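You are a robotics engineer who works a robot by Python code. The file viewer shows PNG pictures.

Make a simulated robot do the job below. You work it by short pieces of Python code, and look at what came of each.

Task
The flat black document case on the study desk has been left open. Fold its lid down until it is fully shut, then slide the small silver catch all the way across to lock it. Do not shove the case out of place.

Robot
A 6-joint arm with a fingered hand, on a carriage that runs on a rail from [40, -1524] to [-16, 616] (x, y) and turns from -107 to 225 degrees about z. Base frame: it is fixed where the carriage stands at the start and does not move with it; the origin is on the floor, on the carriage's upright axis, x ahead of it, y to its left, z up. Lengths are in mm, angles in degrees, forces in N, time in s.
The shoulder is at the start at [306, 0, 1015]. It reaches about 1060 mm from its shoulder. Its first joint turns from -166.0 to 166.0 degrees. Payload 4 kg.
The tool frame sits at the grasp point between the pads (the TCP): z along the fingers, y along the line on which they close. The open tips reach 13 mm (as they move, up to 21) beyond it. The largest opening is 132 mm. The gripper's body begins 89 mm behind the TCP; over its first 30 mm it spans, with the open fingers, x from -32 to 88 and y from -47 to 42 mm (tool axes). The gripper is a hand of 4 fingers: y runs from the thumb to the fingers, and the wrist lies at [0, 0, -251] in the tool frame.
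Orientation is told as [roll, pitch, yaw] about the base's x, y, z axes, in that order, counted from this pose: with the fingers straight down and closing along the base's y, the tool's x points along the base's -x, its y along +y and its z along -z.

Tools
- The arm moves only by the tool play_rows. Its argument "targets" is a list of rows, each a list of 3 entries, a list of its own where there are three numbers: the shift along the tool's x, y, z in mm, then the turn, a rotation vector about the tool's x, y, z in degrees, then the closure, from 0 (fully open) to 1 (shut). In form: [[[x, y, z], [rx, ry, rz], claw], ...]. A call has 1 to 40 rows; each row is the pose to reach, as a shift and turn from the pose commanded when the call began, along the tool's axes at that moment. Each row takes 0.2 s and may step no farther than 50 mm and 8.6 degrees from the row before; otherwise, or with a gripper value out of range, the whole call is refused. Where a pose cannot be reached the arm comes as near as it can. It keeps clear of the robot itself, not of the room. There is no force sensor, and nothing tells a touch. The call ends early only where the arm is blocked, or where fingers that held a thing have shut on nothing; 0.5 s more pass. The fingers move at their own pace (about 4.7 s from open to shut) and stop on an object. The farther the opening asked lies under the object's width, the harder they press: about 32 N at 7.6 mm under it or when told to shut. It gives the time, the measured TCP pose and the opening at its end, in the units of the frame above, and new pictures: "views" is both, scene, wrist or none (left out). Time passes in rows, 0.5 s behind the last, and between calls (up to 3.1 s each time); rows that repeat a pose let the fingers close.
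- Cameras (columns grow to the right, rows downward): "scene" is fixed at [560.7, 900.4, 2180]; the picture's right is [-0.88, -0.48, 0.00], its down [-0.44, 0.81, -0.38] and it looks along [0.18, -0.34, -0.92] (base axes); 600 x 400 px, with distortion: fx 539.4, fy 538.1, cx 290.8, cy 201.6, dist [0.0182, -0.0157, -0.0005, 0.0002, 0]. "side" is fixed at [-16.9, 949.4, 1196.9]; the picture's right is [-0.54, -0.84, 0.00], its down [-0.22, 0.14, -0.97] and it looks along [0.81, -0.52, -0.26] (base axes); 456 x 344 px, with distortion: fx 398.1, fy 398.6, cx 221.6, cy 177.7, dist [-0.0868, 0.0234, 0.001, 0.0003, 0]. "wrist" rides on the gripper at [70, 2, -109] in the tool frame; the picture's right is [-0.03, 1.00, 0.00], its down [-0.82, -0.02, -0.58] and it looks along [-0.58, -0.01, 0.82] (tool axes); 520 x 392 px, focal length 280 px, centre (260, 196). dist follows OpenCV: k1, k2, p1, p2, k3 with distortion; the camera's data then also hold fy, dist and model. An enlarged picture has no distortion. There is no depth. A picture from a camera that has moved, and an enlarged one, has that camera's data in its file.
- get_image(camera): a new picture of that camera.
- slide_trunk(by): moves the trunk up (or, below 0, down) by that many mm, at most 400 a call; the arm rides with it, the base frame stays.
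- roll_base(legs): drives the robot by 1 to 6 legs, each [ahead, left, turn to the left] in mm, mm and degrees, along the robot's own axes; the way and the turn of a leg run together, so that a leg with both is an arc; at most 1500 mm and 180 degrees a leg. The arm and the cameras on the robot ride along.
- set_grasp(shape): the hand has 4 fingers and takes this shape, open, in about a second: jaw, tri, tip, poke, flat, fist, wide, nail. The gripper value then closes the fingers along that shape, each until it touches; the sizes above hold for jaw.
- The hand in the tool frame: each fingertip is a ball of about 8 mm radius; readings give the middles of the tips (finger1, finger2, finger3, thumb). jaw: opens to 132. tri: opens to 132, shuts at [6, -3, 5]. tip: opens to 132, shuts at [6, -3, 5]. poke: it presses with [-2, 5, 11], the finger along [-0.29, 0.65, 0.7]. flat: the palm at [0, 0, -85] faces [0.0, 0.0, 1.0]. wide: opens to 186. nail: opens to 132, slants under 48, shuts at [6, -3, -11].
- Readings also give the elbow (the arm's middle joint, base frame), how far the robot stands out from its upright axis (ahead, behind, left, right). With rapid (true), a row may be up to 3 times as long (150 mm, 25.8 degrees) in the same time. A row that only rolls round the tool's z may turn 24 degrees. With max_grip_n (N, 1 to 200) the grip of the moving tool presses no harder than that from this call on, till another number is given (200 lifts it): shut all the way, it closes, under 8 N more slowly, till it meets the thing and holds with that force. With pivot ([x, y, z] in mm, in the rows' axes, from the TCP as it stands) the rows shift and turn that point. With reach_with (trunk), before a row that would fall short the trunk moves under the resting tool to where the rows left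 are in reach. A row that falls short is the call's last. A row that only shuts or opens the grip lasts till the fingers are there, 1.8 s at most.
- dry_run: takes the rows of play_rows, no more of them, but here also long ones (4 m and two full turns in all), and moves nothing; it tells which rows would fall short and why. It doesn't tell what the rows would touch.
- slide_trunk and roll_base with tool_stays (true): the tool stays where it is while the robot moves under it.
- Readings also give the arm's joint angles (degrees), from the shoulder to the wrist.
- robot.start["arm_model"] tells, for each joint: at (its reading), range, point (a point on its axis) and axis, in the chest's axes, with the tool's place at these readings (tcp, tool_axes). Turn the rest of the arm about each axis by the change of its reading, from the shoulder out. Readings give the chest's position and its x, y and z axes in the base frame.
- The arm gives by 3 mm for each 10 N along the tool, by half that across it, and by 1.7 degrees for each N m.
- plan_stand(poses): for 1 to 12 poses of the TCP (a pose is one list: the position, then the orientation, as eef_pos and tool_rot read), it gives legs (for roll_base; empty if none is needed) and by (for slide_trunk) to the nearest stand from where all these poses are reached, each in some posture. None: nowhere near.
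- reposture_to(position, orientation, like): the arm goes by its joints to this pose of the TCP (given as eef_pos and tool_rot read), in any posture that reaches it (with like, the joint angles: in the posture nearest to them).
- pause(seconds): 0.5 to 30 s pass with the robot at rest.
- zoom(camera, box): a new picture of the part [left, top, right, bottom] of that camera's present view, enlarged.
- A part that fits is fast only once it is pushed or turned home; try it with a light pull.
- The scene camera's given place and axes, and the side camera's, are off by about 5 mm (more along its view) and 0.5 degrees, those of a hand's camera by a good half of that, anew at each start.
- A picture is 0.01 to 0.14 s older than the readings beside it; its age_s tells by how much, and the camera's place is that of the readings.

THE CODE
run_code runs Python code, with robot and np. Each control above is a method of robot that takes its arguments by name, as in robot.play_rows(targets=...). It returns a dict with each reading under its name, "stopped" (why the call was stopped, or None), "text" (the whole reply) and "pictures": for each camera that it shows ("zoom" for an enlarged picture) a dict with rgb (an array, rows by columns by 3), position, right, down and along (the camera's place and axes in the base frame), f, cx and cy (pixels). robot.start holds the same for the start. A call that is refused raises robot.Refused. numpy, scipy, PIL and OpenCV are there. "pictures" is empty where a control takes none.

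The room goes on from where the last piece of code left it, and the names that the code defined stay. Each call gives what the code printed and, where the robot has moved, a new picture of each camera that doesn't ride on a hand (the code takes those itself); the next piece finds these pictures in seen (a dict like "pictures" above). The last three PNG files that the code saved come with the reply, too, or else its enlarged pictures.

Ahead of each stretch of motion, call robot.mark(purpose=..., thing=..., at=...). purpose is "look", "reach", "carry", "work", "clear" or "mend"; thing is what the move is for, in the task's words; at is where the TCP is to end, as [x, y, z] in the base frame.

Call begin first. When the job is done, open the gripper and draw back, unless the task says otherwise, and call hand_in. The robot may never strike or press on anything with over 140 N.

Request:
begin()

```text
The code runs in /workdir/runs/start0.
clock: 0.0
eef_pos: [620.6, 62.3, 1180.2]
tool_rot: [0.0, 0.0, 0.1]
grip_width: 131.6
shape: jaw
fingertips: [[17.7, 74.3, 5.3], [-18.1, 73.8, 5.2], [-17.7, -74.4, 4.7], [18.0, -74.3, 4.4]]
joint angles: [-11.3, -13.1, 0.0, 110.2, 0.0, 82.9, -78.7]
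elbow: [250.1, -11.5, 1436.3]
trunk travel left (down, up): [-330.0, 298.0]
robot x, y, heading: [2.9, 2.2, 0.3]
stands out: [666.0, 300.0, 849.0, 1757.0]
chest position: [306.3, 0.7, 1015.0]
chest axes: [[1.0, 0.0, 0.0], [0.0, 1.0, 0.0], [0.0, 0.0, 1.0]]
at 0 s; pictures: scene, side
```

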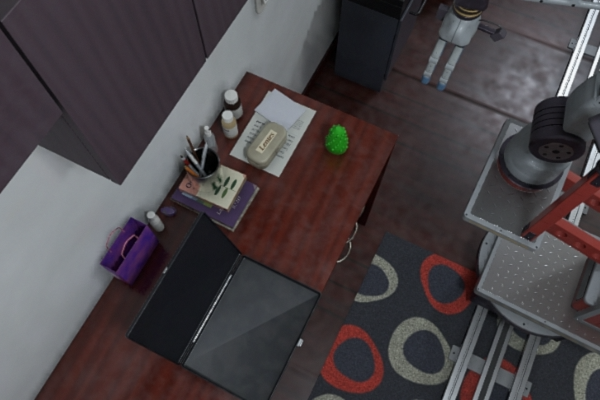

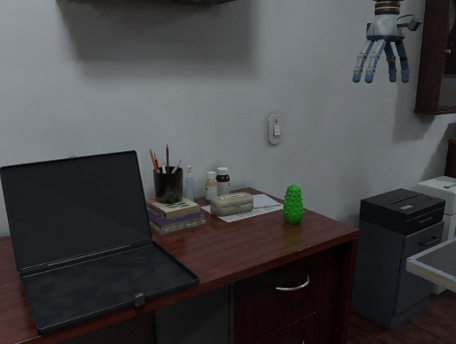

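```python
from PIL import Image
import json
print({k:v for k,v in robot.start.items() if k not in('pictures',)})
for k,p in robot.start['pictures'].items():
    print(k,{a:b for a,b in p.items() if a!='rgb'})
z1=robot.zoom(camera='scene',box=[110,195,340,400])['pictures']['zoom']
z2=robot.zoom(camera='side',box=[0,135,230,344])['pictures']['zoom']
z3=robot.zoom(camera='side',box=[105,270,175,330])['pictures']['zoom']
for i,z in enumerate([z1,z2,z3]):
    Image.fromarray(z['rgb']).save(f'z{i}.png'); print(z['rgb'].shape,{a:b for a,b in z.items() if a!='rgb'})
```

```text
{'stopped': None, 'text': 'clock: 0.0\neef_pos: [620.6, 62.3, 1180.2]\ntool_rot: [0.0, 0.0, 0.1]\ngrip_width: 131.6\nshape: jaw\nfingertips: [[17.7, 74.3, 5.3], [-18.1, 73.8, 5.2], [-17.7, -74.4, 4.7], [18.0, -74.3, 4.4]]\njoint angles: [-11.3, -13.1, 0.0, 110.2, 0.0, 82.9, -78.7]\nelbow: [250.1, -11.5, 1436.3]\ntrunk travel left (down, up): [-330.0, 298.0]\nrobot x, y, heading: [2.9, 2.2, 0.3]\nstands out: [666.0, 300.0, 849.0, 1757.0]\nchest position: [306.3, 0.7, 1015.0]\nchest axes: [[1.0, 0.0, 0.0], [0.0, 1.0, 0.0], [0.0, 0.0, 1.0]]', 'clock': 0.0, 'eef_pos': [620.6, 62.3, 1180.2], 'tool_rot': [0.0, 0.0, 0.1], 'grip_width': 131.6, 'shape': 'jaw', 'fingertips': [[17.7, 74.3, 5.3], [-18.1, 73.8, 5.2], [-17.7, -74.4, 4.7], [18.0, -74.3, 4.4]], 'joint angles': [-11.3, -13.1, 0.0, 110.2, 0.0, 82.9, -78.7], 'elbow': [250.1, -11.5, 1436.3], 'trunk travel left (down, up)': [-330.0, 298.0], 'robot x, y, heading': [2.9, 2.2, 0.3], 'stands out': [666.0, 300.0, 849.0, 1757.0], 'chest position': [306.3, 0.7, 1015.0], 'chest axes': [[1.0, 0.0, 0.0], [0.0, 1.0, 0.0], [0.0, 0.0, 1.0]], 'arm_model': {'at': [-11.29, -13.14, 0.0, 110.23, 0.0, 82.91, -78.71], 'range': [[-164.0, 164.0], [-84.0, 118.0], [0.0, 0.0], [2.0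, 147.0], [-164.0, 164.0], [-115.0, 115.0], [-172.0, 172.0]], 'point': [[0.0, 0.0, -162.5], [0.0, 0.0, 0.0], [-28.4, -5.7, 123.9], [-56.3, -11.2, 422.0], [65.7, 13.1, 446.9], [314.5, 62.8, 415.4], [314.5, 62.8, 345.4]], 'axis': [[0.0, 0.0, -1.0], [-0.1958, 0.9806, 0.0], [0.0, 0.0, 0.0], [-0.1958, 0.9806, 0.0], [0.9732, 0.1943, -0.1234], [-0.1958, 0.9806, -0.0001], [0.0001, -0.0001, -1.0]], 'slides': [False, False, False, False, False, False, False], 'tcp': [314.5, 62.8, 164.0], 'tool_axes': [[-1.0, 0.0, -0.0001], [0.0, 1.0, -0.0001], [0.0001, -0.0001, -1.0]]}}
scene {'position': array([ 560.7,  900.4, 2180. ]), 'right': array([-0.8767, -0.4811,  0.    ]), 'down': array([-0.4444,  0.8098, -0.383 ]), 'along': array([ 0.1843, -0.3358, -0.9238]), 'f': 539.4, 'cx': 290.8, 'cy': 201.6, 'fy': 538.1, 'dist': array([ 0.0182, -0.0157, -0.0005,  0.0002,  0.    ]), 'model': 'radial', 'age_s': 0.037}
wrist {'position': array([ 550.8,   64.7, 1286.8]), 'right': array([ 2.610e-02,  9.997e-01, -7.000e-04]), 'down': array([ 0.8165, -0.0209,  0.577 ]), 'along': array([ 0.5768, -0.0156, -0.8168]), 'f': 280.3, 'cx': 260.0, 'cy': 196.0, 'age_s': 0.028}
side {'position': array([ -16.9,  949.4, 1196.9]), 'right': array([-0.5395, -0.842 ,  0.    ]), 'down': array([-0.2168,  0.1389, -0.9663]), 'along': array([ 0.8136, -0.5213, -0.2575]), 'f': 398.1, 'cx': 221.6, 'cy': 177.7, 'fy': 398.6, 'dist': array([-0.0868,  0.0234,  0.001 ,  0.0003,  0.    ]), 'model': 'radial', 'age_s': 0.044}
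(396, 600, 3) {'position': array([ 560.7,  900.4, 2180. ]), 'right': array([-0.8767, -0.4811,  0.    ]), 'down': array([-0.4444,  0.8098, -0.383 ]), 'along': array([ 0.1843, -0.3358, -0.9238]), 'f': 1040.4, 'cx': 426.6, 'cy': 12.6, 'age_s': 0.037}
(347, 456, 3) {'position': array([ -16.9,  949.4, 1196.9]), 'right': array([-0.5395, -0.842 ,  0.    ]), 'down': array([-0.2168,  0.1389, -0.9663]), 'along': array([ 0.8136, -0.5213, -0.2575]), 'f': 637.8, 'cx': 396.1, 'cy': 70.4, 'age_s': 0.044}
(347, 456, 3) {'position': array([ -16.9,  949.4, 1196.9]), 'right': array([-0.5395, -0.842 ,  0.    ]), 'down': array([-0.2168,  0.1389, -0.9663]), 'along': array([ 0.8136, -0.5213, -0.2575]), 'f': 2217.6, 'cx': 689.4, 'cy': -516.2, 'age_s': 0.044}
at 0 s; pictures: z0.png, z1.png, z2.png
```

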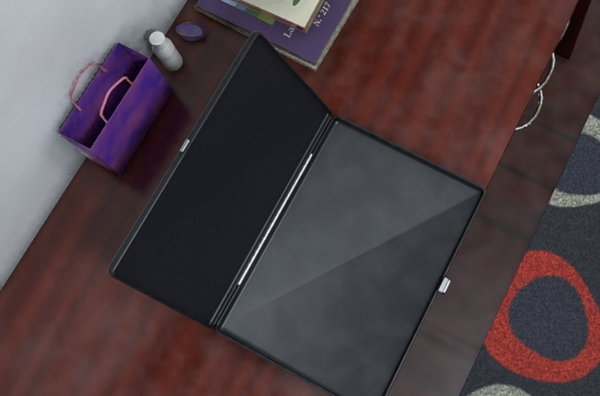

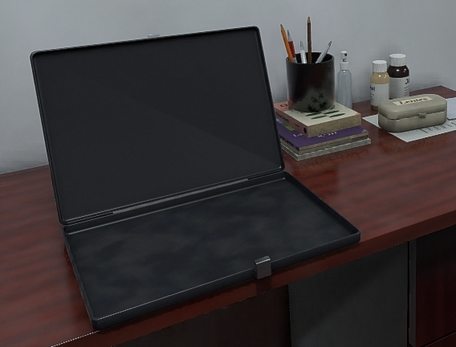

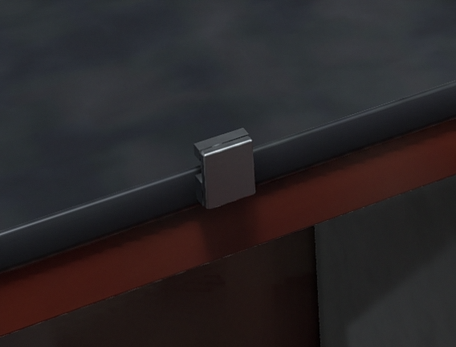

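```python
Z={}
def zoom(name,cam,box,scale=2):
    z=robot.zoom(camera=cam,box=box)['pictures']['zoom']; Z[name]=z
    im=Image.fromarray(z['rgb']); 
    a=np.asarray(im).astype(float)/255
    im=Image.fromarray((255*a**0.6).astype(np.uint8))
    im=im.resize((im.width*scale,im.height*scale),Image.BICUBIC); im.save(name+'.png'); z['scale']=scale
    return z
zoom('s_catch','scene',[275,325,325,360])
zoom('s_keep','scene',[140,253,190,288])
zoom('d_keep','side',[55,140,100,174])
```

```text
at 0 s; pictures: s_catch.png, s_keep.png, d_keep.png
```

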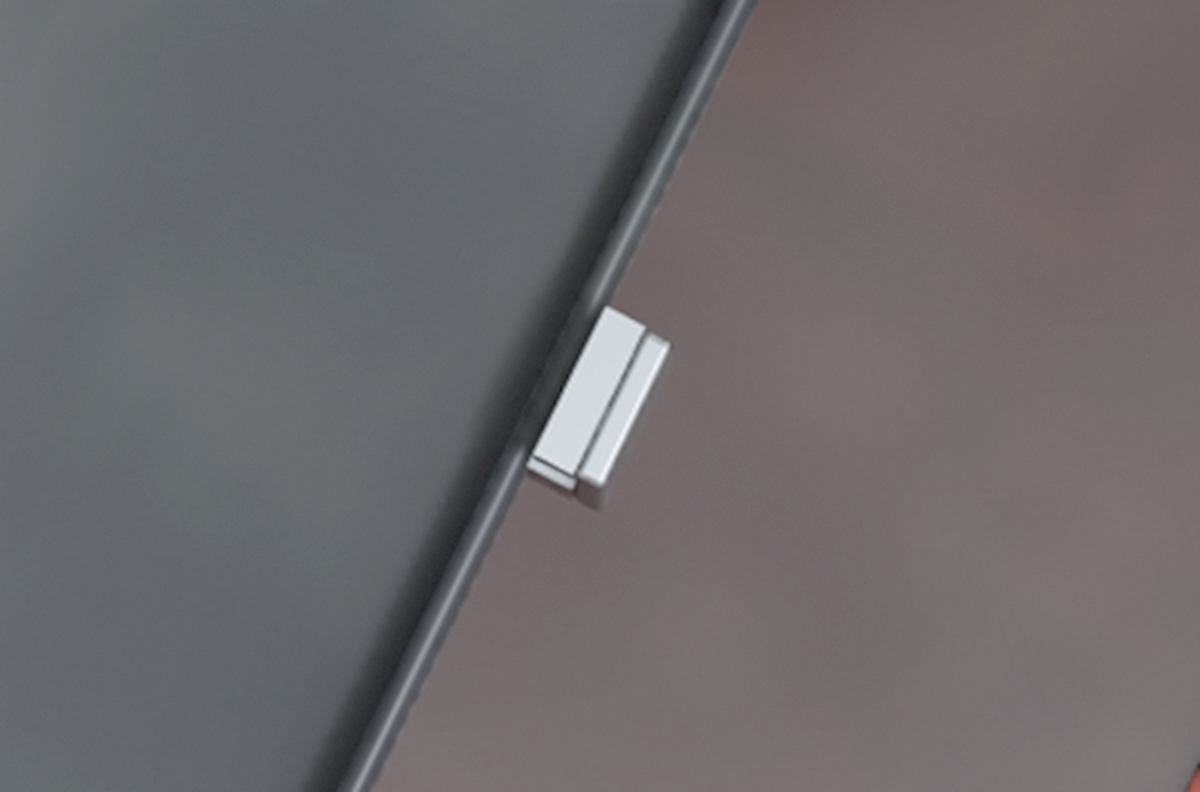

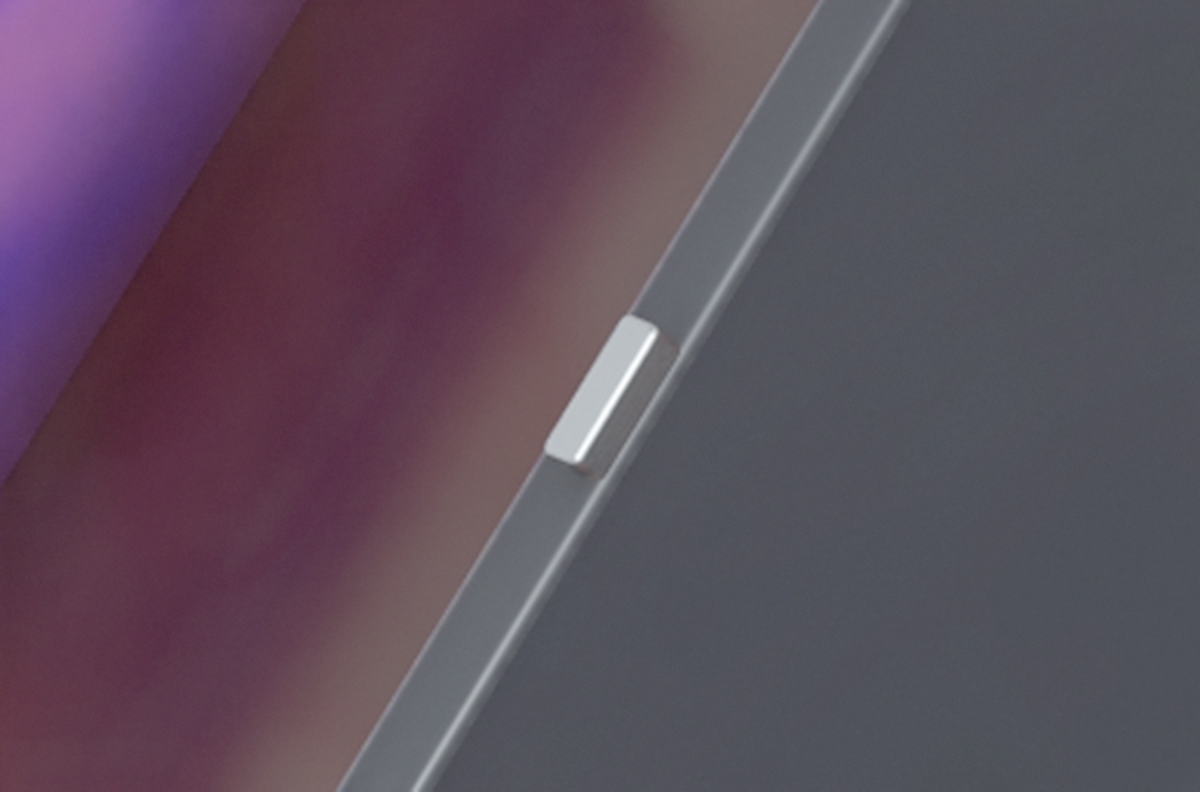

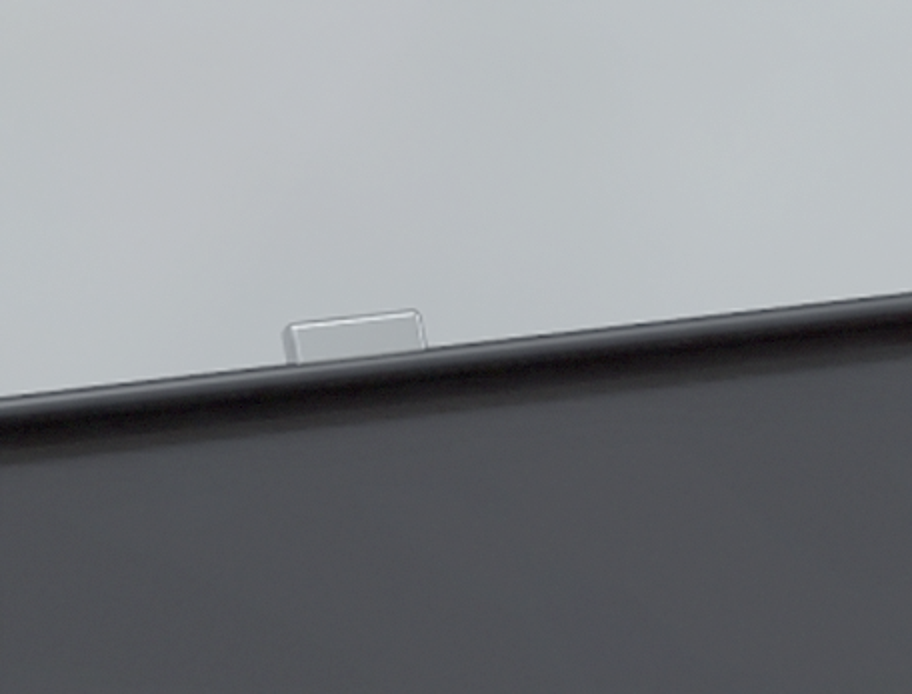

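```python
zoom('d_catch','side',[116,283,161,317])
zoom('s_all','scene',[110,200,340,400])
zoom('d_all','side',[0,140,215,344],3)
```

```text
at 0 s; pictures: d_catch.png, s_all.png, d_all.png
```

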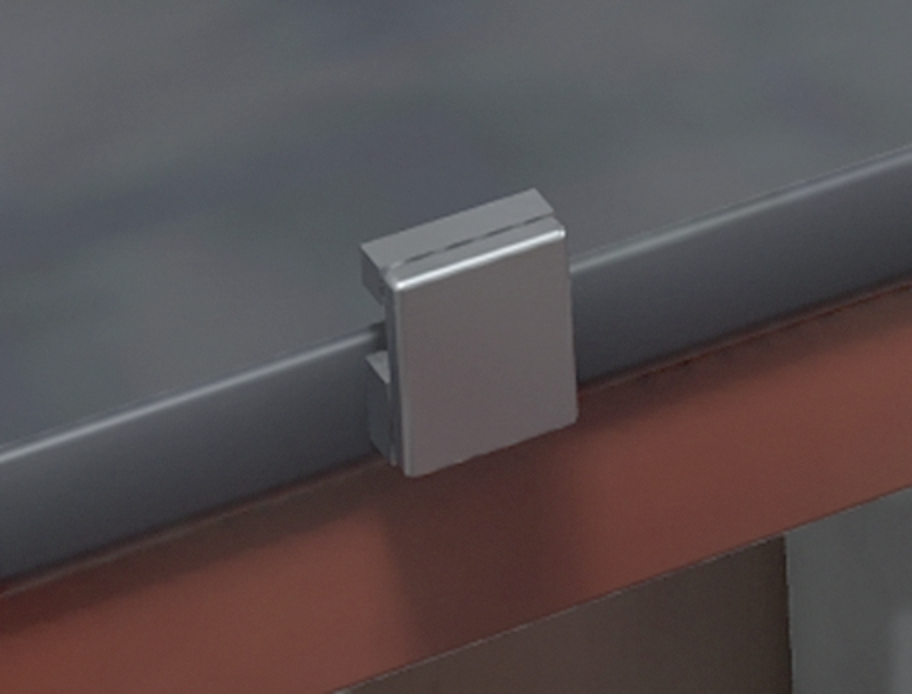

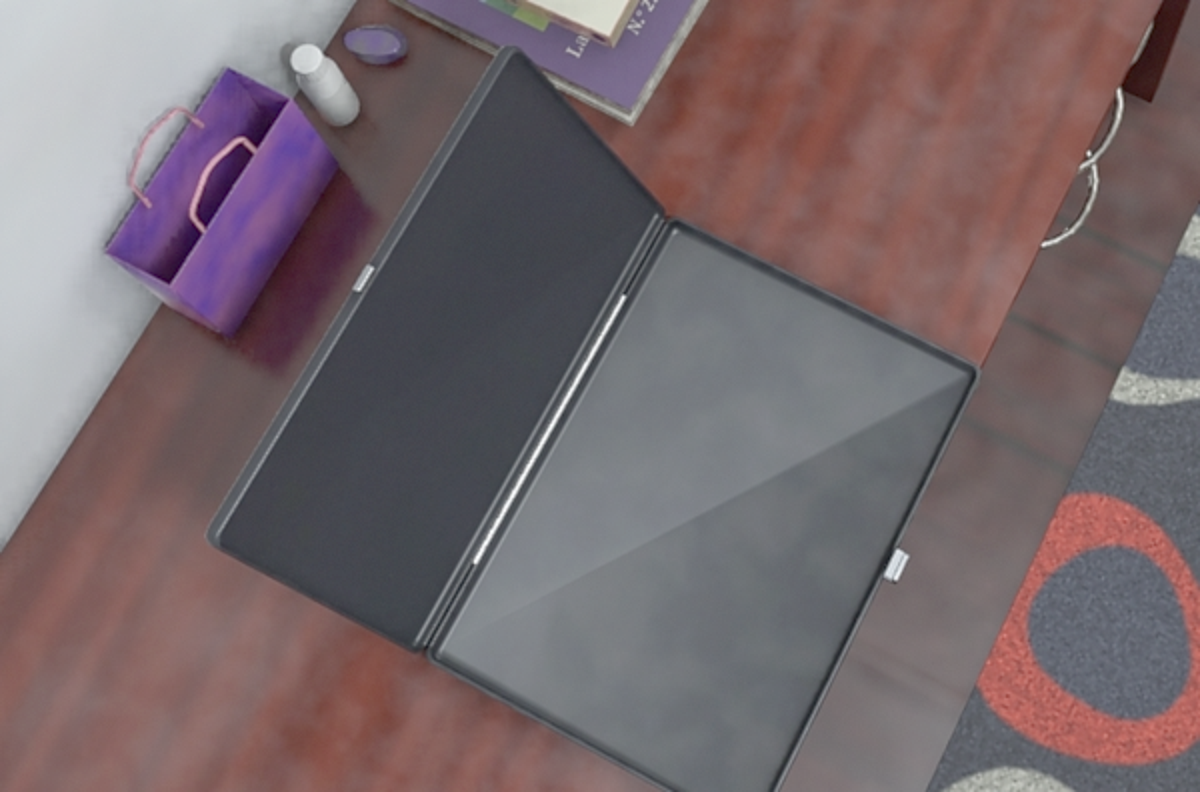

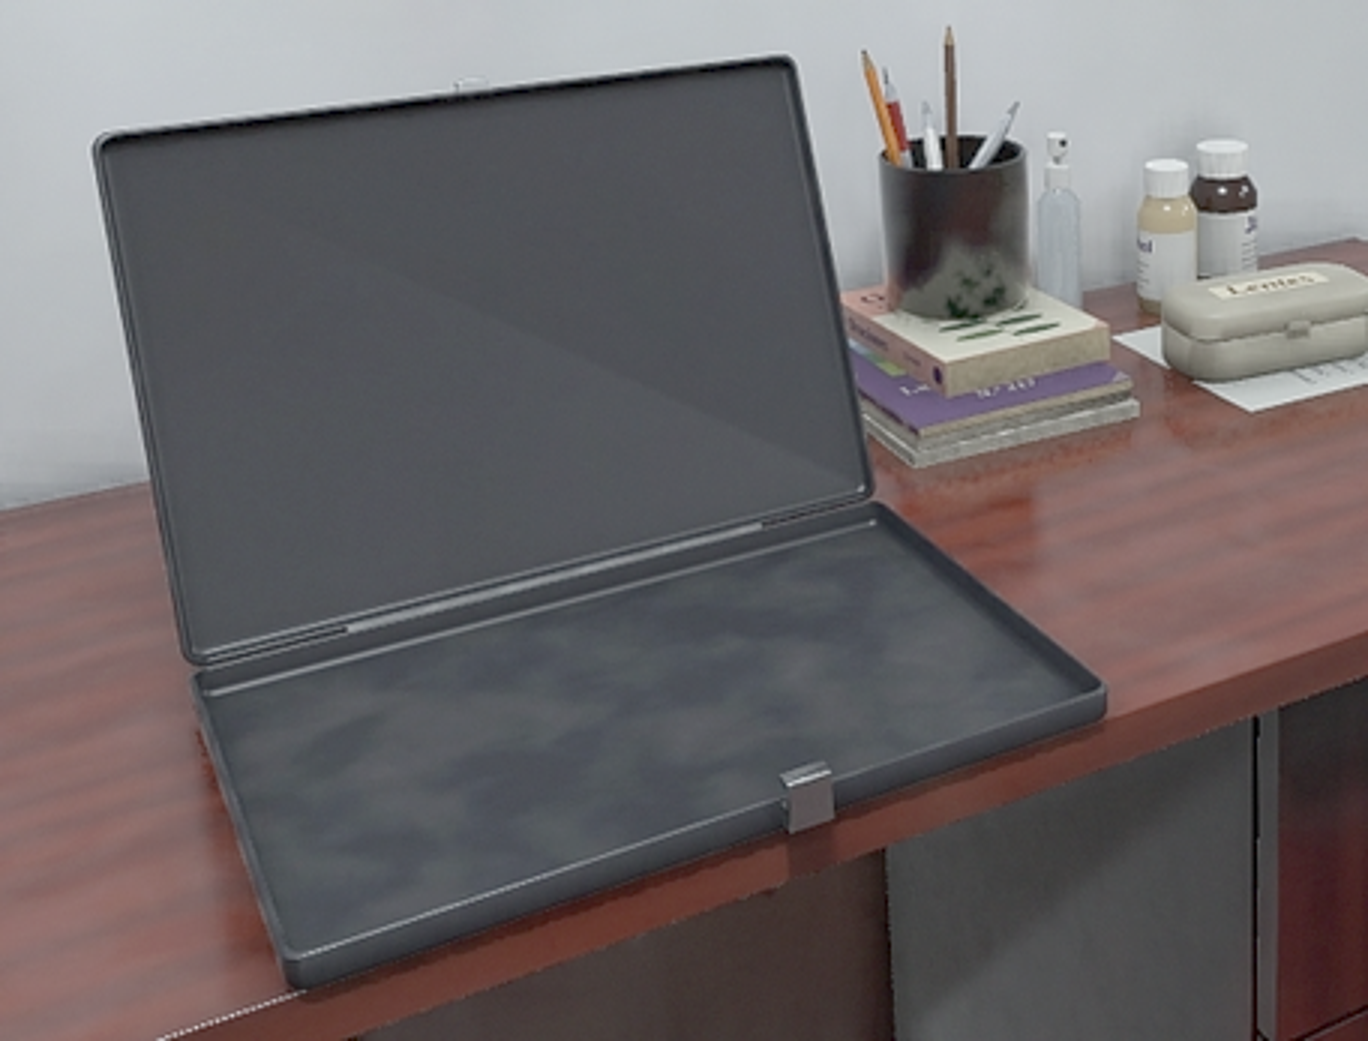

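```python
np.set_printoptions(precision=1,suppress=True)
def ray(z,u,v):
    if isinstance(z,str): z=Z[z]
    s=z.get('scale',1); u=(u+0.5)/s-0.5; v=(v+0.5)/s-0.5
    d=z['along']+z['right']*(u-z['cx'])/z['f']+z['down']*(v-z['cy'])/z.get('fy',z['f'])
    return np.array(z['position']),d/np.linalg.norm(d)
def tri(*obs):
    A=np.zeros((3,3));b=np.zeros(3);R=[ray(*o) for o in obs]
    for p,d in R:
        M=np.eye(3)-np.outer(d,d);A+=M;b+=M@p
    x=np.linalg.solve(A,b)
    return x,[round(float(np.linalg.norm(np.cross(x-p,d))),1) for p,d in R]
def onz(z,u,v,h):
    p,d=ray(z,u,v); return p+d*(h-p[2])/d[2]
def proj(z,P):
    if isinstance(z,str): z=Z[z]
    s=z.get('scale',1); q=np.array(P)-z['position']; w=q@z['along']
    return np.array([(z['cx']+z['f']*(q@z['right'])/w+0.5)*s-0.5,(z['cy']+z.get('fy',z['f'])*(q@z['down'])/w+0.5)*s-0.5])
pts={
'hingeR':(('s_all',624,296),('d_all',761,525)),
'hingeL':(('s_all',474,563),('d_all',347,629)),
'frontR':(('s_all',979,371),('d_all',1106,688)),
'backL':(('s_all',429,657),('d_all',191,673)),
'backR':(('s_all',672,220),('d_all',878,502)),
'lidR':(('s_all',514,47),('d_all',792,57)),
'lidL':(('s_all',215,543),('d_all',98,137)),
'catchTopInnerL':(('s_catch',533,456),('d_catch',360,244)),
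'catchTopInnerR':(('s_catch',608,306),('d_catch',535,188)),
'catchTopOuterL':(('s_catch',603,483),('d_catch',397,287)),
'catchTopOuterR':(('s_catch',670,343),('d_catch',565,231)),
'keepL':(('s_keep',580,463),('d_keep',292,326)),
'keepR':(('s_keep',658,326),('d_keep',420,311)),
'book':(('s_all',631,124),('d_all',915,462)),
}
P={}
for k,o in pts.items():
    P[k],e=tri(*o); print(k,P[k],e)
```

```text
hingeR [877.9 651.6 778.8] [0.9, 0.9]
hingeL [871.3 848.  778.9] [1.2, 1.2]
frontR [645.1 582.1 775.9] [0.0, 0.0]
backL [865.  911.1 778.7] [0.6, 0.6]
backR [877.  589.3 776.6] [1.5, 1.5]
lidR [963.8 590.9 998.7] [2.0, 2.0]
lidL [951.5 913.8 999.1] [2.1, 2.1]
catchTopInnerL [636.4 730.3 787.7] [0.1, 0.1]
catchTopInnerR [636.9 712.1 787.7] [0.3, 0.3]
catchTopOuterL [628.3 729.3 787.1] [0.4, 0.4]
catchTopOuterR [628.9 712.2 787.1] [0.3, 0.3]
keepL [ 959.2  760.2 1004.6] [1.7, 1.7]
keepR [ 960.2  744.9 1004.6] [1.6, 1.6]
book [940.5 540.4 765.5] [1.5, 1.5]
at 0 s; pictures: none, as the robot has not moved
```

```python
zoom('s_cab','scene',[0,0,330,220])
zoom('d_hand','side',[335,0,440,95])
w=robot.get_image(camera='wrist')['pictures']['wrist']; w['scale']=2; Z['w0']=w
Image.fromarray(w['rgb']).resize((1040,784),Image.BICUBIC).save('w0.png')
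for uv in [(0,550),(160,305),(355,0)]: print('desk back',onz('s_all',*uv,760))
for uv in [(985,362),(1160,0)]: print('desk front',onz('s_all',*uv,760))
for uv in [(160,1040),(300,992),(1110,712),(1366,632)]: print('desk front side',onz('d_all',*uv,760))
```

```text
desk back [1151.   990.1  760. ]
desk back [1156.2  806.6  760. ]
desk back [1166.   555.1  760. ]
desk front [645.4 571.1 760. ]
desk front [656.7 275.7 760. ]
desk front side [636.8 945.1 760. ]
desk front side [638.3 902.4 760. ]
desk front side [651.1 577.1 760. ]
desk front side [649.9 439.7 760. ]
at 0 s; pictures: s_cab.png, d_hand.png, w0.png
```

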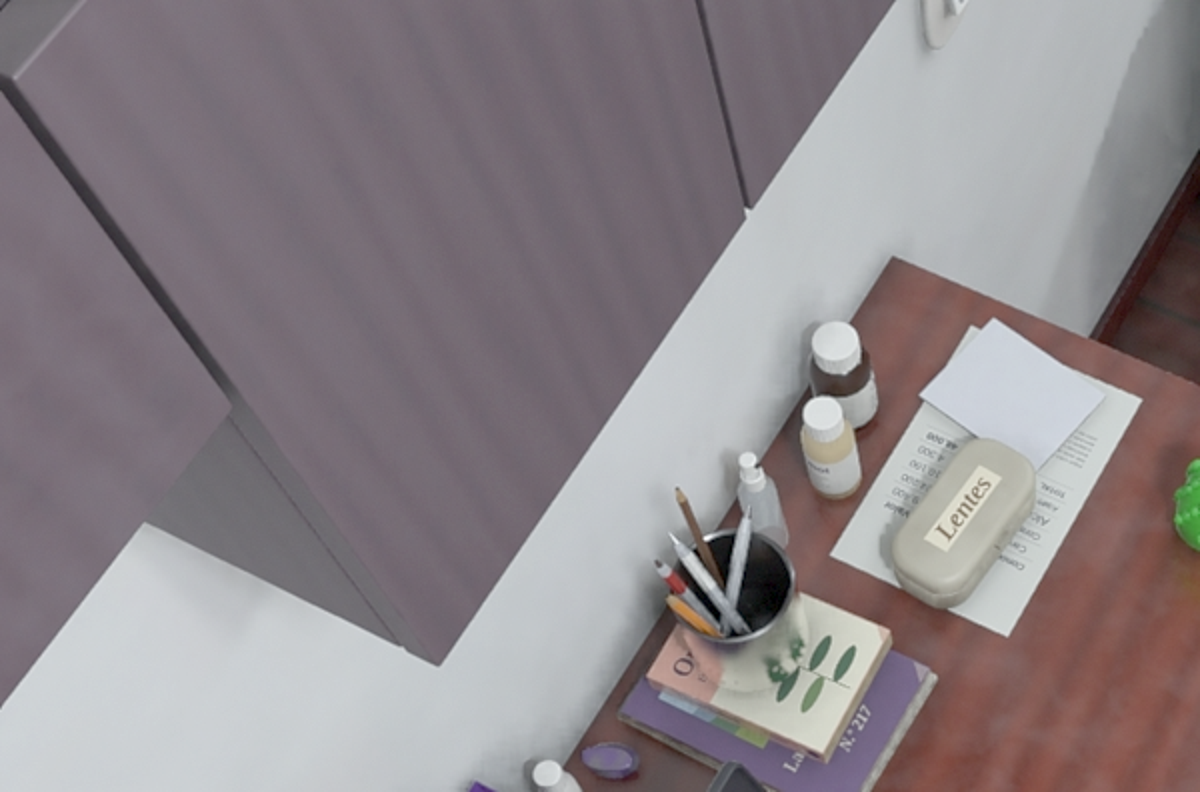

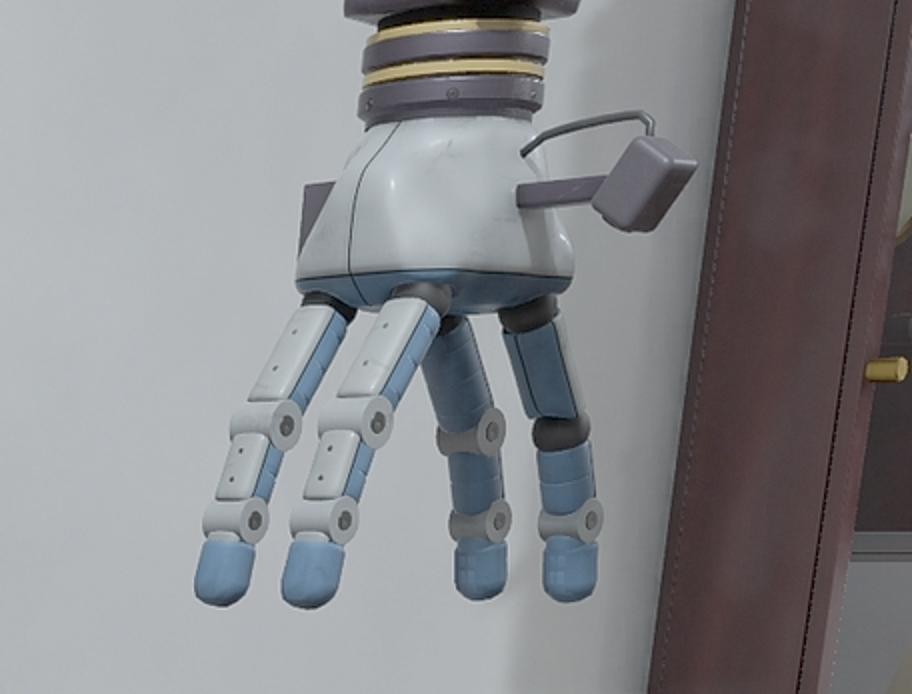

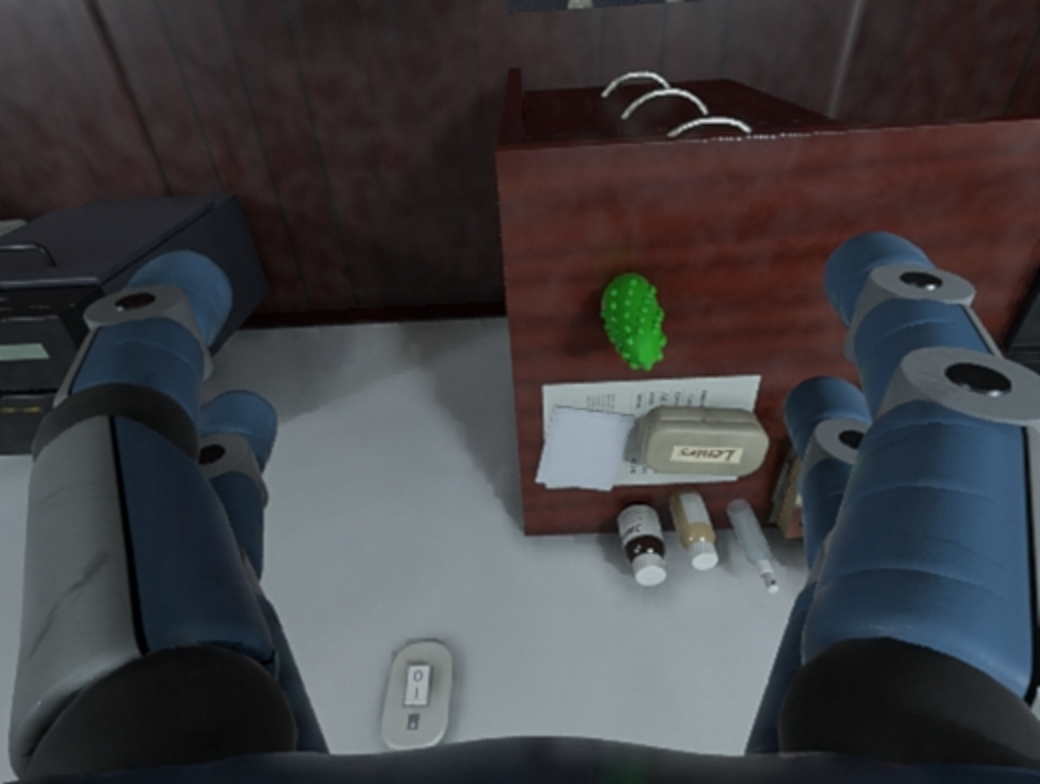

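```python
zoom('d_cab','side',[40,0,280,180])
def onx(z,u,v,x):
    p,d=ray(z,u,v); return p+d*(x-p[0])/d[0]
for h in (1300,1350,1400,1450,1500):
    print(h,onz('s_cab',438,665,h),onz('s_cab',146,522,h),onz('s_cab',750,210,h),onz('s_cab',895,0,h))
```

```text
1300 [1019.2  698.6 1300. ] [1197.8  704.9 1300. ] [1029.9  390.6 1300. ] [1035.2  224.2 1300. ]
1350 [ 993.2  710.1 1350. ] [1161.6  716.  1350. ] [1003.3  419.6 1350. ] [1008.3  262.6 1350. ]
1400 [ 967.1  721.6 1400. ] [1125.4  727.1 1400. ] [ 976.6  448.5 1400. ] [ 981.3  301.1 1400. ]
1450 [ 941.  733. 1450.] [1089.2  738.2 1450. ] [ 950.   477.5 1450. ] [ 954.3  339.5 1450. ]
1500 [ 915.   744.5 1500. ] [1053.   749.3 1500. ] [ 923.3  506.5 1500. ] [ 927.4  377.9 1500. ]
at 0 s; pictures: d_cab.png
```

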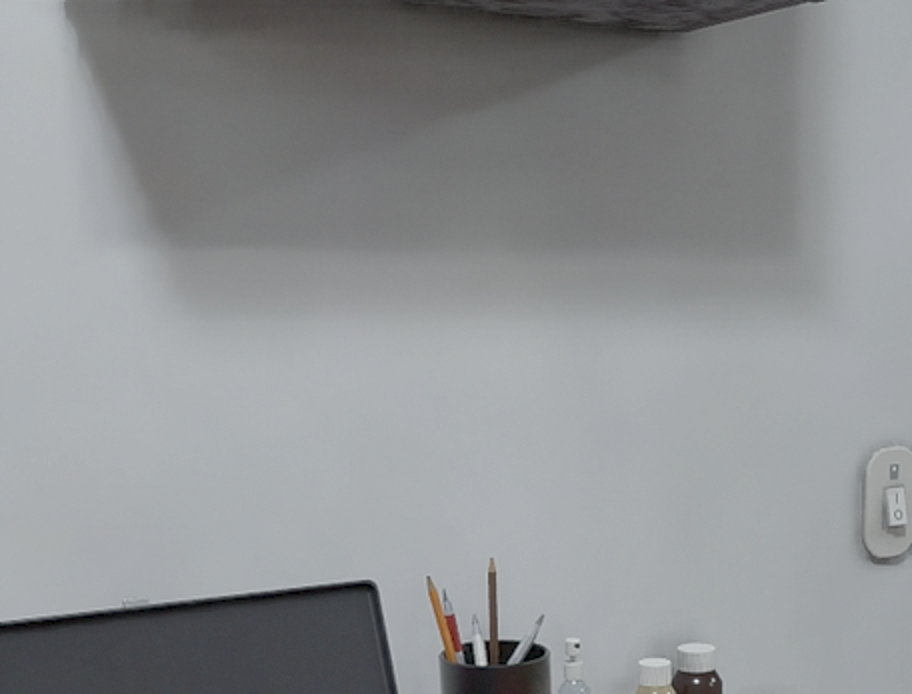

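```python
for x in (1170,1190,1210): 
    q=onx('d_cab',678,32,x); print(q, onz('d_cab',826,0,q[2]), onz('d_cab',400,2,q[2]))
print(onx('s_cab',232,405,990),onx('s_cab',0,710,987))
from scipy.spatial.transform import Rotation as Rot, Slerp
R0=np.diag([-1.,1,-1])
def Rof(rpy): return Rot.from_euler('xyz',rpy,degrees=True).as_matrix()@R0
def rpyof(R): return Rot.from_matrix(R@R0.T).as_euler('xyz',degrees=True)
AM=robot.start['arm_model']
def fk(q,chest,axes=np.eye(3)):
    pts=np.array(AM['point'],float);ax=np.array(AM['axis'],float);t=np.array(AM['tcp'],float);T=np.array(AM['tool_axes'],float).T
    for i in range(7):
        if np.linalg.norm(ax[i])<.1: continue
        R=Rot.from_rotvec(ax[i]/np.linalg.norm(ax[i])*np.radians(q[i]-AM['at'][i])).as_matrix();o=pts[i].copy()
        pts[i+1:]=(pts[i+1:]-o)@R.T+o;ax[i+1:]=ax[i+1:]@R.T;t=R@(t-o)+o;T=R@T
    A=np.array(axes).T
    return A@t+chest,A@T,pts@A.T+chest
from scipy.optimize import least_squares
def ik(p,R,chest,q0):
    def f(x):
        q=np.insert(x,2,0);t,T,_=fk(q,chest);return np.r_[t-p,200*Rot.from_matrix(T@R.T).as_rotvec()]
    s=least_squares(f,np.delete(q0,2));return np.insert(s.x,2,0),np.linalg.norm(s.fun)
q0=np.array(AM['at'])
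for cy in (250,350,450,550):
  ch=np.array([306.3-cy*0.026,cy,1015])
  for p,r in [([985,752,1040],[0,-20,2]),([985,752,975],[0,-20,2]),([800,748,990],[0,-10,2]),([680,742,803],[0,0,2]),([610,720,780],[0,0,2])]:
    q,e=ik(np.array(p,float),Rof(r),ch,q0);pt=fk(q,ch)[2];print(cy,p,q,round(e,1),'elbow',pt[3],'wrist',pt[5])
print(robot.plan_stand(poses=[[985,752,1040,0,-20,2],[985,752,975,0,-20,2],[680,742,803,0,0,2],[610,720,780,0,0,2]]))
```

```text
[1170.   204.6 1418.5] [ 982.1  184.8 1418.5] [1171.   464.2 1418.5]
[1190.   192.  1422.2] [ 999.   171.9 1422.2] [1191.   456.  1422.2]
[1210.   179.5 1426. ] [1015.8  159.  1426. ] [1211.   447.8 1426. ]
[ 990.   718.1 1591.4] [ 987.   847.8 1587.7]
250 [985, 752, 1040] [-39.8  66.1   0.   11.5 -12.2  83.9 -53.2] 11.4 elbow [ 610.1  508.4 1150.4] wrist [ 885.6  737.8 1270.6]
250 [985, 752, 975] [-39.8  70.5   0.   11.5 -12.2  82.2 -52.2] 0.1 elbow [ 617.2  514.3 1118.9] wrist [ 899.   748.9 1211.2]
250 [800, 748, 990] [-47.4  40.1   0.   67.5  -7.8  65.5 -41.8] 0.0 elbow [ 505.6  473.8 1313.3] wrist [ 756.4  746.5 1237.6]
250 [680, 742, 803] [-52.3  44.5   0.   90.1   0.   45.5 -39.7] 0.0 elbow [ 498.9  507.7 1289.5] wrist [ 680.   742.  1054.4]
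250 [610, 720, 780] [-56.6  40.8   0.  102.7   0.   36.5 -35.4] 0.0 elbow [ 469.   506.5 1309.9] wrist [ 610.   720.  1031.4]
350 [985, 752, 1040] [-33.5  48.5   0.   46.  -11.1  68.6 -55.9] 0.0 elbow [ 584.   540.1 1266. ] wrist [ 899.1  749.  1276.2]
350 [985, 752, 975] [-33.5  49.2   0.   54.5 -12.   59.6 -53.9] 0.0 elbow [ 586.7  541.9 1261.5] wrist [ 899.1  749.  1211.2]
350 [800, 748, 990] [-40.8  30.4   0.   84.7  -7.4  57.3 -47.6] 0.0 elbow [ 485.7  512.8 1360.5] wrist [ 756.4  746.5 1237.6]
350 [680, 742, 803] [-45.7  37.1   0.  105.5   0.   37.4 -46.3] 0.0 elbow [ 498.3  555.9 1328.9] wrist [ 680.   742.  1054.4]
350 [610, 720, 780] [-49.8  34.1   0.  117.6   0.   28.3 -42.2] 0.0 elbow [ 472.1  557.  1343.5] wrist [ 610.   720.  1031.4]
450 [985, 752, 1040] [-26.3  39.1   0.   63.4  -9.4  59.5 -62.2] 0.0 elbow [ 562.2  582.4 1318.7] wrist [ 899.1  749.  1276.2]
450 [985, 752, 975] [-26.3  41.1   0.   69.9 -10.4  51.2 -60.4] 0.0 elbow [ 571.4  587.  1308.2] wrist [ 899.1  749.  1211.2]
450 [800, 748, 990] [-32.7  23.    0.   96.8  -6.5  51.8 -55.7] 0.0 elbow [ 465.   559.4 1389.7] wrist [ 756.4  746.5 1237.6]
450 [680, 742, 803] [-37.1  31.4   0.  117.5   0.   31.  -54.9] 0.0 elbow [ 498.1  604.2 1355.9] wrist [ 680.   742.  1054.4]
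450 [610, 720, 780] [-40.6  28.9   0.  129.6   0.   21.5 -51.4] 0.0 elbow [ 477.1  606.2 1366.7] wrist [ 610.   720.  1031.4]
550 [985, 752, 1040] [-18.1  33.5   0.   73.3  -6.7  54.1 -70.8] 0.0 elbow [ 546.   633.3 1346.6] wrist [ 899.1  749.  1276.2]
550 [985, 752, 975] [-18.1  36.    0.   79.2  -7.6  45.9 -69.5] 0.0 elbow [ 559.4  637.7 1334.7] wrist [ 899.1  749.  1211.2]
550 [800, 748, 990] [-22.9  17.6   0.  105.1  -4.8  48.  -66.2] 0.0 elbow [ 445.1  614.8 1407.1] wrist [ 756.4  746.5 1237.6]
550 [680, 742, 803] [-26.3  27.3   0.  126.3   0.   26.4 -65.7] 0.0 elbow [ 498.1  652.  1373.5] wrist [ 680.   742.  1054.4]
550 [610, 720, 780] [-28.1  25.3   0.  138.5   0.   16.2 -63.9] 0.0 elbow [ 483.5  652.4 1381.3] wrist [ 610.   720.  1031.4]
{'stopped': None, 'text': 'legs: [[-16.1, 618.8, 0.0]]\nby: 0.0', 'legs': [[-16.1, 618.8, 0.0]], 'by': 0.0, 'pictures': {}}
at 0 s; pictures: scene, side
```

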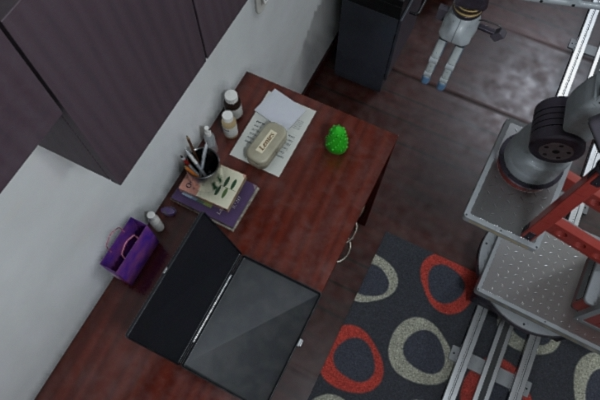

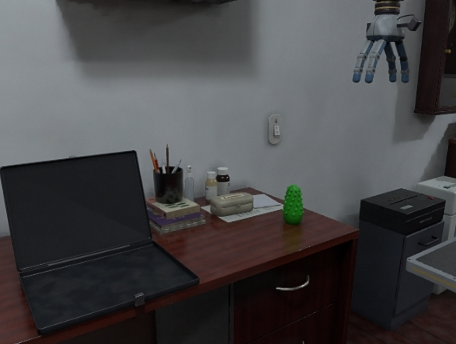

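```python
H=np.array([874.6,749.8,778.8]); ya=np.radians(1.95)
U=np.array([-np.cos(ya),-np.sin(ya),0]);V=np.array([-np.sin(ya),np.cos(ya),0]);W=np.array([0,0,1.])
def Rphi(phi):
    a=np.radians(phi);z=-np.sin(a)*U-np.cos(a)*W;y=-np.cos(a)*U+np.sin(a)*W
    return np.c_[np.cross(y,z),y,z]
OPEN=42.;S=OPEN+16;VOFF=-62
def phi_of(th): 
    return float(np.interp(th,[0,20,35,90,110.7],[42,42,39,14,10]))
def lidpose(th,dr=0,dn=0):
    phi=phi_of(th);al=np.radians(phi-90+th);t=np.radians(th)
    er=np.cos(t)*U+np.sin(t)*W;en=-np.sin(t)*U+np.cos(t)*W
    if al>0: r=236+8*np.sin(al)-20*np.cos(al);n=9+8*np.cos(al)+20*np.sin(al)
    else: r=216+np.interp(th,[0,10,40],[4,4,0]);n=17
    R=Rphi(phi);tip=H+VOFF*V+(r+dr)*er+(n+dn)*en
    return tip-R@np.array([0,S/2,5]),R
for cy in (340,380):
    ch=np.array([306.3-cy*0.026,cy,1015]);q=q0.copy();q[6]=20
    for a in [(110.7,50,10),(110.7,0,10),(100,),(90,),(75,),(60,),(45,),(30,),(20,),(10,),(5,),(0,)]:
        p,R=lidpose(*a);q,e=ik(p,R,ch,q);pt=fk(q,ch)[2];th=p+R@np.array([18,-S/2,5])-H
        print(cy,a,p,q,round(e,1),'wrist',pt[5],'thumb uvw',np.array([th@U,th@V,th@W]))
print(rpyof(Rphi(10)),rpyof(Rphi(42)))
```

```text
340 (110.7, 50, 10) [ 977.4  691.3 1021.2] [-28.8  49.4   0.   45.4  -4.6  76.3  27.6] 0.0 wrist [ 933.8  689.8 1268.8] thumb uvw [-73.1 -44.  232.4]
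340 (110.7, 0, 10) [959.8 690.7 974.4] [-29.4  46.7   0.   57.6  -5.   66.8  29.1] 0.0 wrist [ 916.1  689.2 1222. ] thumb uvw [-55.4 -44.  185.7]
340 (100,) [909.1 688.9 990.6] [-31.8  37.7   0.   72.2  -6.9  59.9  32.8] 0.0 wrist [ 856.6  687.1 1236.4] thumb uvw [ -5.1 -44.  200.8]
340 (90,) [869.  687.6 995.2] [-34.1  31.7   0.   82.3  -9.1  54.5  36.7] 0.0 wrist [ 808.2  685.5 1239.1] thumb uvw [ 34.7 -44.  204.5]
340 (75,) [810.1 685.6 987.6] [-39.   23.3   0.   98.8 -18.5  42.5  49. ] 0.0 wrist [ 720.8  682.5 1222.6] thumb uvw [ 92.  -44.  193.8]
340 (60,) [755.5 683.7 965.3] [-44.8  18.4   0.  112.7 -35.3  33.1  70.2] 0.0 wrist [ 638.9  679.7 1188.1] thumb uvw [144.7 -44.  168.7]
340 (45,) [709.4 682.1 931.3] [-51.3  17.5   0.  123.8 -62.1  29.1 102.7] 0.0 wrist [ 567.2  677.3 1138.6] thumb uvw [188.5 -44.  131.9]
340 (30,) [671.7 680.9 887.4] [-57.6  21.1   0.  131.8 -87.1  32.1 134.8] 0.0 wrist [ 510.2  675.3 1080. ] thumb uvw [224.1 -44.   86.1]
340 (20,) [652.3 680.2 853.9] [-60.8  25.4   0.  134.8 -97.3  35.3 149.8] 0.0 wrist [ 484.1  674.5 1040.7] thumb uvw [242.8 -44.   52. ]
340 (10,) [638.2 679.7 818.1] [ -62.7   30.3    0.   136.1 -103.8   36.9  160. ] 0.0 wrist [ 470.1  674.  1004.9] thumb uvw [256.8 -44.   16.1]
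340 (5,) [634.3 679.6 799.2] [ -63.2   33.1    0.   136.2 -107.    37.8  164.7] 0.0 wrist [466.1 673.8 986. ] thumb uvw [260.8 -44.   -2.7]
340 (0,) [632.  679.5 780.1] [ -63.5   36.1    0.   136.1 -110.    38.8  169. ] 0.0 wrist [463.8 673.8 966.9] thumb uvw [263.1 -44.  -21.8]
380 (110.7, 50, 10) [ 977.4  691.3 1021.2] [-25.9  45.6   0.   52.7  -4.2  72.6  24.9] 0.0 wrist [ 933.8  689.8 1268.8] thumb uvw [-73.1 -44.  232.4]
380 (110.7, 0, 10) [959.8 690.7 974.4] [-26.5  43.6   0.   63.5  -4.6  63.8  26.3] 0.0 wrist [ 916.1  689.2 1222. ] thumb uvw [-55.4 -44.  185.7]
380 (100,) [909.1 688.9 990.6] [-28.7  34.9   0.   77.1  -6.4  57.4  29.7] 0.0 wrist [ 856.6  687.1 1236.4] thumb uvw [ -5.1 -44.  200.8]
380 (90,) [869.  687.6 995.2] [-30.8  28.9   0.   86.9  -8.5  52.2  33.4] 0.0 wrist [ 808.2  685.5 1239.1] thumb uvw [ 34.7 -44.  204.5]
380 (75,) [810.1 685.6 987.6] [-35.5  20.5   0.  103.2 -17.8  40.1  45.5] 0.0 wrist [ 720.8  682.5 1222.6] thumb uvw [ 92.  -44.  193.8]
380 (60,) [755.5 683.7 965.3] [-41.2  15.4   0.  117.2 -35.7  30.2  67.7] 0.0 wrist [ 638.9  679.7 1188.1] thumb uvw [144.7 -44.  168.7]
380 (45,) [709.4 682.1 931.3] [-47.7  14.5   0.  128.7 -66.3  26.3 104.1] 0.0 wrist [ 567.2  677.3 1138.6] thumb uvw [188.5 -44.  131.9]
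380 (30,) [671.7 680.9 887.4] [-54.1  18.3   0.  137.  -94.3  30.6 139.6] 0.0 wrist [ 510.2  675.3 1080. ] thumb uvw [224.1 -44.   86.1]
380 (20,) [652.3 680.2 853.9] [ -57.5   23.1    0.   140.3 -105.2   34.9  155.5] 0.0 wrist [ 484.1  674.5 1040.7] thumb uvw [242.8 -44.   52. ]
380 (10,) [638.2 679.7 818.1] [ -59.4   28.5    0.   141.6 -111.9   37.5  166.2] 0.0 wrist [ 470.1  674.  1004.9] thumb uvw [256.8 -44.   16.1]
380 (5,) [634.3 679.6 799.2] [ -60.    31.6    0.   141.8 -115.2   38.8  171.1] 0.0 wrist [466.1 673.8 986. ] thumb uvw [260.8 -44.   -2.7]
380 (0,) [632.  679.5 780.1] [ -60.3   34.9    0.   141.6 -118.2   40.3  175.4] 0.0 wrist [463.8 673.8 966.9] thumb uvw [263.1 -44.  -21.8]
[ 10.   0. -88.] [ 42.    0.  -88.1]
at 0 s; pictures: none, as the robot has not moved
```

```python
def phi_of(th): 
    return float(np.interp(th,[0,30,45,90,110.7],[32,32,30,14,10]))
ch=np.array([297.3,345,1015]);q=q0.copy();q[6]=20
for a in [(110.7,50,10),(90,),(60,),(45,),(30,),(20,),(10,),(0,)]:
    p,R=lidpose(*a);q,e=ik(p,R,ch,q);print(a,q,round(e,1))
assert abs(q[6])<162
def show(r): print({k:r[k] for k in ('stopped','clock','eef_pos','tool_rot','grip_width','fingertips','joint angles','robot x, y, heading','chest position') if k in r})
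robot.mark(purpose='reach',thing='lid of the document case',at=[float(x) for x in lidpose(110.7,0,10)[0]])
r=robot.roll_base(legs=[[-9,345,0]]);show(r);print(r['text'])
```

```text
(110.7, 50, 10) [-28.4  48.9   0.   46.4  -4.6  75.8  27.3] 0.0
(90,) [-33.7  31.3   0.   82.9  -9.   54.2  36.3] 0.0
(60,) [-43.5  18.4   0.  111.3 -29.   34.8  63.3] 0.0
(45,) [-49.4  16.9   0.  122.1 -49.7  28.8  89.3] 0.0
(30,) [-54.1  19.1   0.  129.1 -67.8  26.9 112.9] 0.0
(20,) [-56.4  22.1   0.  132.  -77.9  26.2 126.5] 0.0
(10,) [-58.1  26.5   0.  133.9 -89.2  26.1 140.7] 0.0
(0,) [ -58.9   31.9    0.   134.5 -100.4   26.8  154.1] 0.0
{'stopped': None, 'clock': 2.3, 'eef_pos': [611.7, 405.4, 1180.2], 'tool_rot': [0.0, 0.0, 0.2], 'grip_width': 131.6, 'fingertips': [[17.7, 74.3, 5.3], [-18.1, 73.8, 5.2], [-17.7, -74.4, 4.7], [18.0, -74.3, 4.4]], 'joint angles': [-11.3, -13.1, 0.0, 110.2, 0.0, 82.9, -78.7], 'robot x, y, heading': [-9.3, 342.3, 0.1], 'chest position': [297.3, 340.7, 1015.4]}
clock: 2.3
eef_pos: [611.7, 405.4, 1180.2]
tool_rot: [0.0, 0.0, 0.2]
grip_width: 131.6
shape: jaw
fingertips: [[17.7, 74.3, 5.3], [-18.1, 73.8, 5.2], [-17.7, -74.4, 4.7], [18.0, -74.3, 4.4]]
joint angles: [-11.3, -13.1, 0.0, 110.2, 0.0, 82.9, -78.7]
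elbow: [241.3, 330.9, 1435.1]
trunk travel left (down, up): [-330.0, 298.0]
robot x, y, heading: [-9.3, 342.3, 0.1]
stands out: [666.0, 300.0, 508.0, 2097.0]
chest position: [297.3, 340.7, 1015.4]
chest axes: [[1.0, 0.004, 0.0], [-0.004, 1.0, 0.0], [0.0, 0.0, 1.0]]
at 2 s; pictures: scene, side
```

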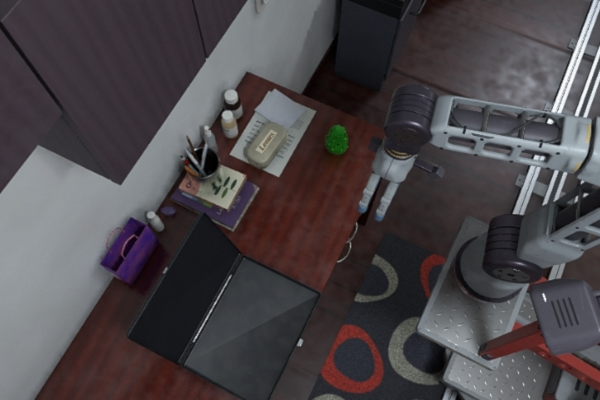

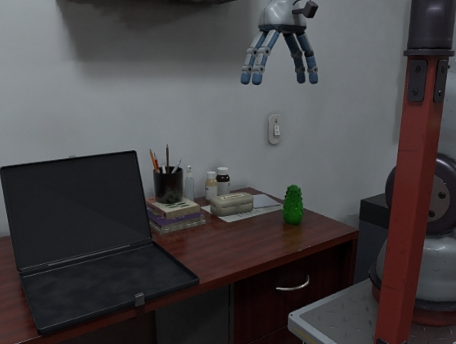

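```python
cmd=[np.array(r['eef_pos'],float),Rof(r['tool_rot'])];CL=1-OPEN/132
def rows_of(path,claws):
    p0,Rr=cmd
    if np.isscalar(claws): claws=[claws]*len(path)
    return [[[float(x) for x in Rr.T@(p-p0)],[float(x) for x in Rot.from_matrix(Rr.T@R).as_rotvec(degrees=True)],float(c)] for (p,R),c in zip(path,claws)]
def play(path,claws,**k):
    global last
    last=robot.play_rows(targets=rows_of(path,claws),**k);cmd[0],cmd[1]=path[-1][0].copy(),path[-1][1].copy();show(last)
    print('cmd',cmd[0],rpyof(cmd[1]),'err',np.array(last['eef_pos'])-cmd[0]);return last
def line(a,b,n,ease=True):
    s=np.arange(1,n+1)/n
    if ease: s=s*s*(3-2*s)
    sl=Slerp([0,1],Rot.from_matrix([a[1],b[1]]))
    return [(a[0]+(b[0]-a[0])*t,sl(min(t,1)).as_matrix()) for t in s]
g=lidpose(110.7,0,10);pre=(g[0]+[2,0,58],g[1])
path=line(cmd,pre,18)
d=robot.dry_run(targets=rows_of(path,CL));print(d['text'])
```

```text
every row is in reach
fingertips at the last pose, as now bent (base frame): [[1035.0, 711.0, 1039.0], [1036.0, 675.0, 1039.0], [890.0, 670.0, 1014.0], [889.0, 706.0, 1014.0]]
at 2 s; pictures: scene, side
```

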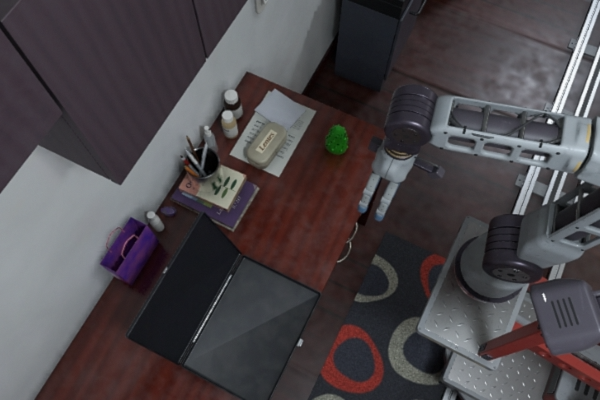

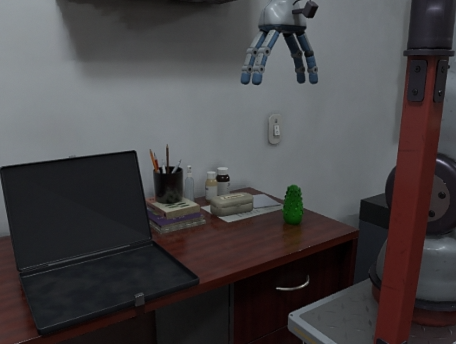

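```python
def wsave(name,w,g=0.7):
    w['scale']=2;Z[name]=w
    Image.fromarray((255*(w['rgb']/255.)**g).astype(np.uint8)).resize((1040,784),Image.BICUBIC).save(name+'.png')
def tips(r):
    return np.array(r['eef_pos'])+np.array(r['fingertips'])@Rof(r['tool_rot']).T
from PIL import ImageDraw
def overlay(name,pts,rad=8,col='red'):
    im=Image.open(name+'.png').convert('RGB');dr=ImageDraw.Draw(im);z=Z[name]
    for p in pts:
        u,v=proj(z,p);k=max(2,rad*z['f']*z['scale']/((p-z['position'])@z['along']))
        dr.ellipse([u-k,v-k,u+k,v+k],outline=col)
    im.save(name+'.png')
r=play(path,CL,views='wrist');wsave('w1',r['pictures']['wrist']);r1=r
zoom('d1','side',[60,115,130,168]);overlay('d1',tips(r))
zoom('s1','scene',[125,205,230,285]);overlay('s1',tips(r))
overlay('w1',[P['keepL'],P['keepR'],P['hingeR'],P['hingeL'],P['lidR'],P['frontR'],P['catchTopOuterL'],P['catchTopOuterR']],0.3)
print(tips(r))
```

```text
{'stopped': None, 'clock': 6.4, 'eef_pos': [962.1, 691.1, 1034.0], 'tool_rot': [10.0, 0.2, -87.8], 'grip_width': 40.3, 'fingertips': [[18.1, 29.5, 6.9], [-18.2, 29.8, 5.9], [-18.5, -29.1, 5.6], [18.7, -29.9, 5.9]], 'joint angles': [-28.9, 46.0, 0.0, 50.1, -4.5, 74.9, 27.8], 'robot x, y, heading': [-6.0, 338.7, 0.3], 'chest position': [297.7, 341.4, 1015.3]}
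cmd [ 961.8  690.7 1032.4] [ 10.   0. -88.] err [0.3 0.4 1.6]
[[ 991.6  710.4 1032.4]
 [ 993.1  674.1 1033.3]
 [ 935.1  671.6 1023.4]
 [ 933.   708.7 1023.1]]
at 6 s; pictures: scene, side, d1.png, s1.png, w1.png
```

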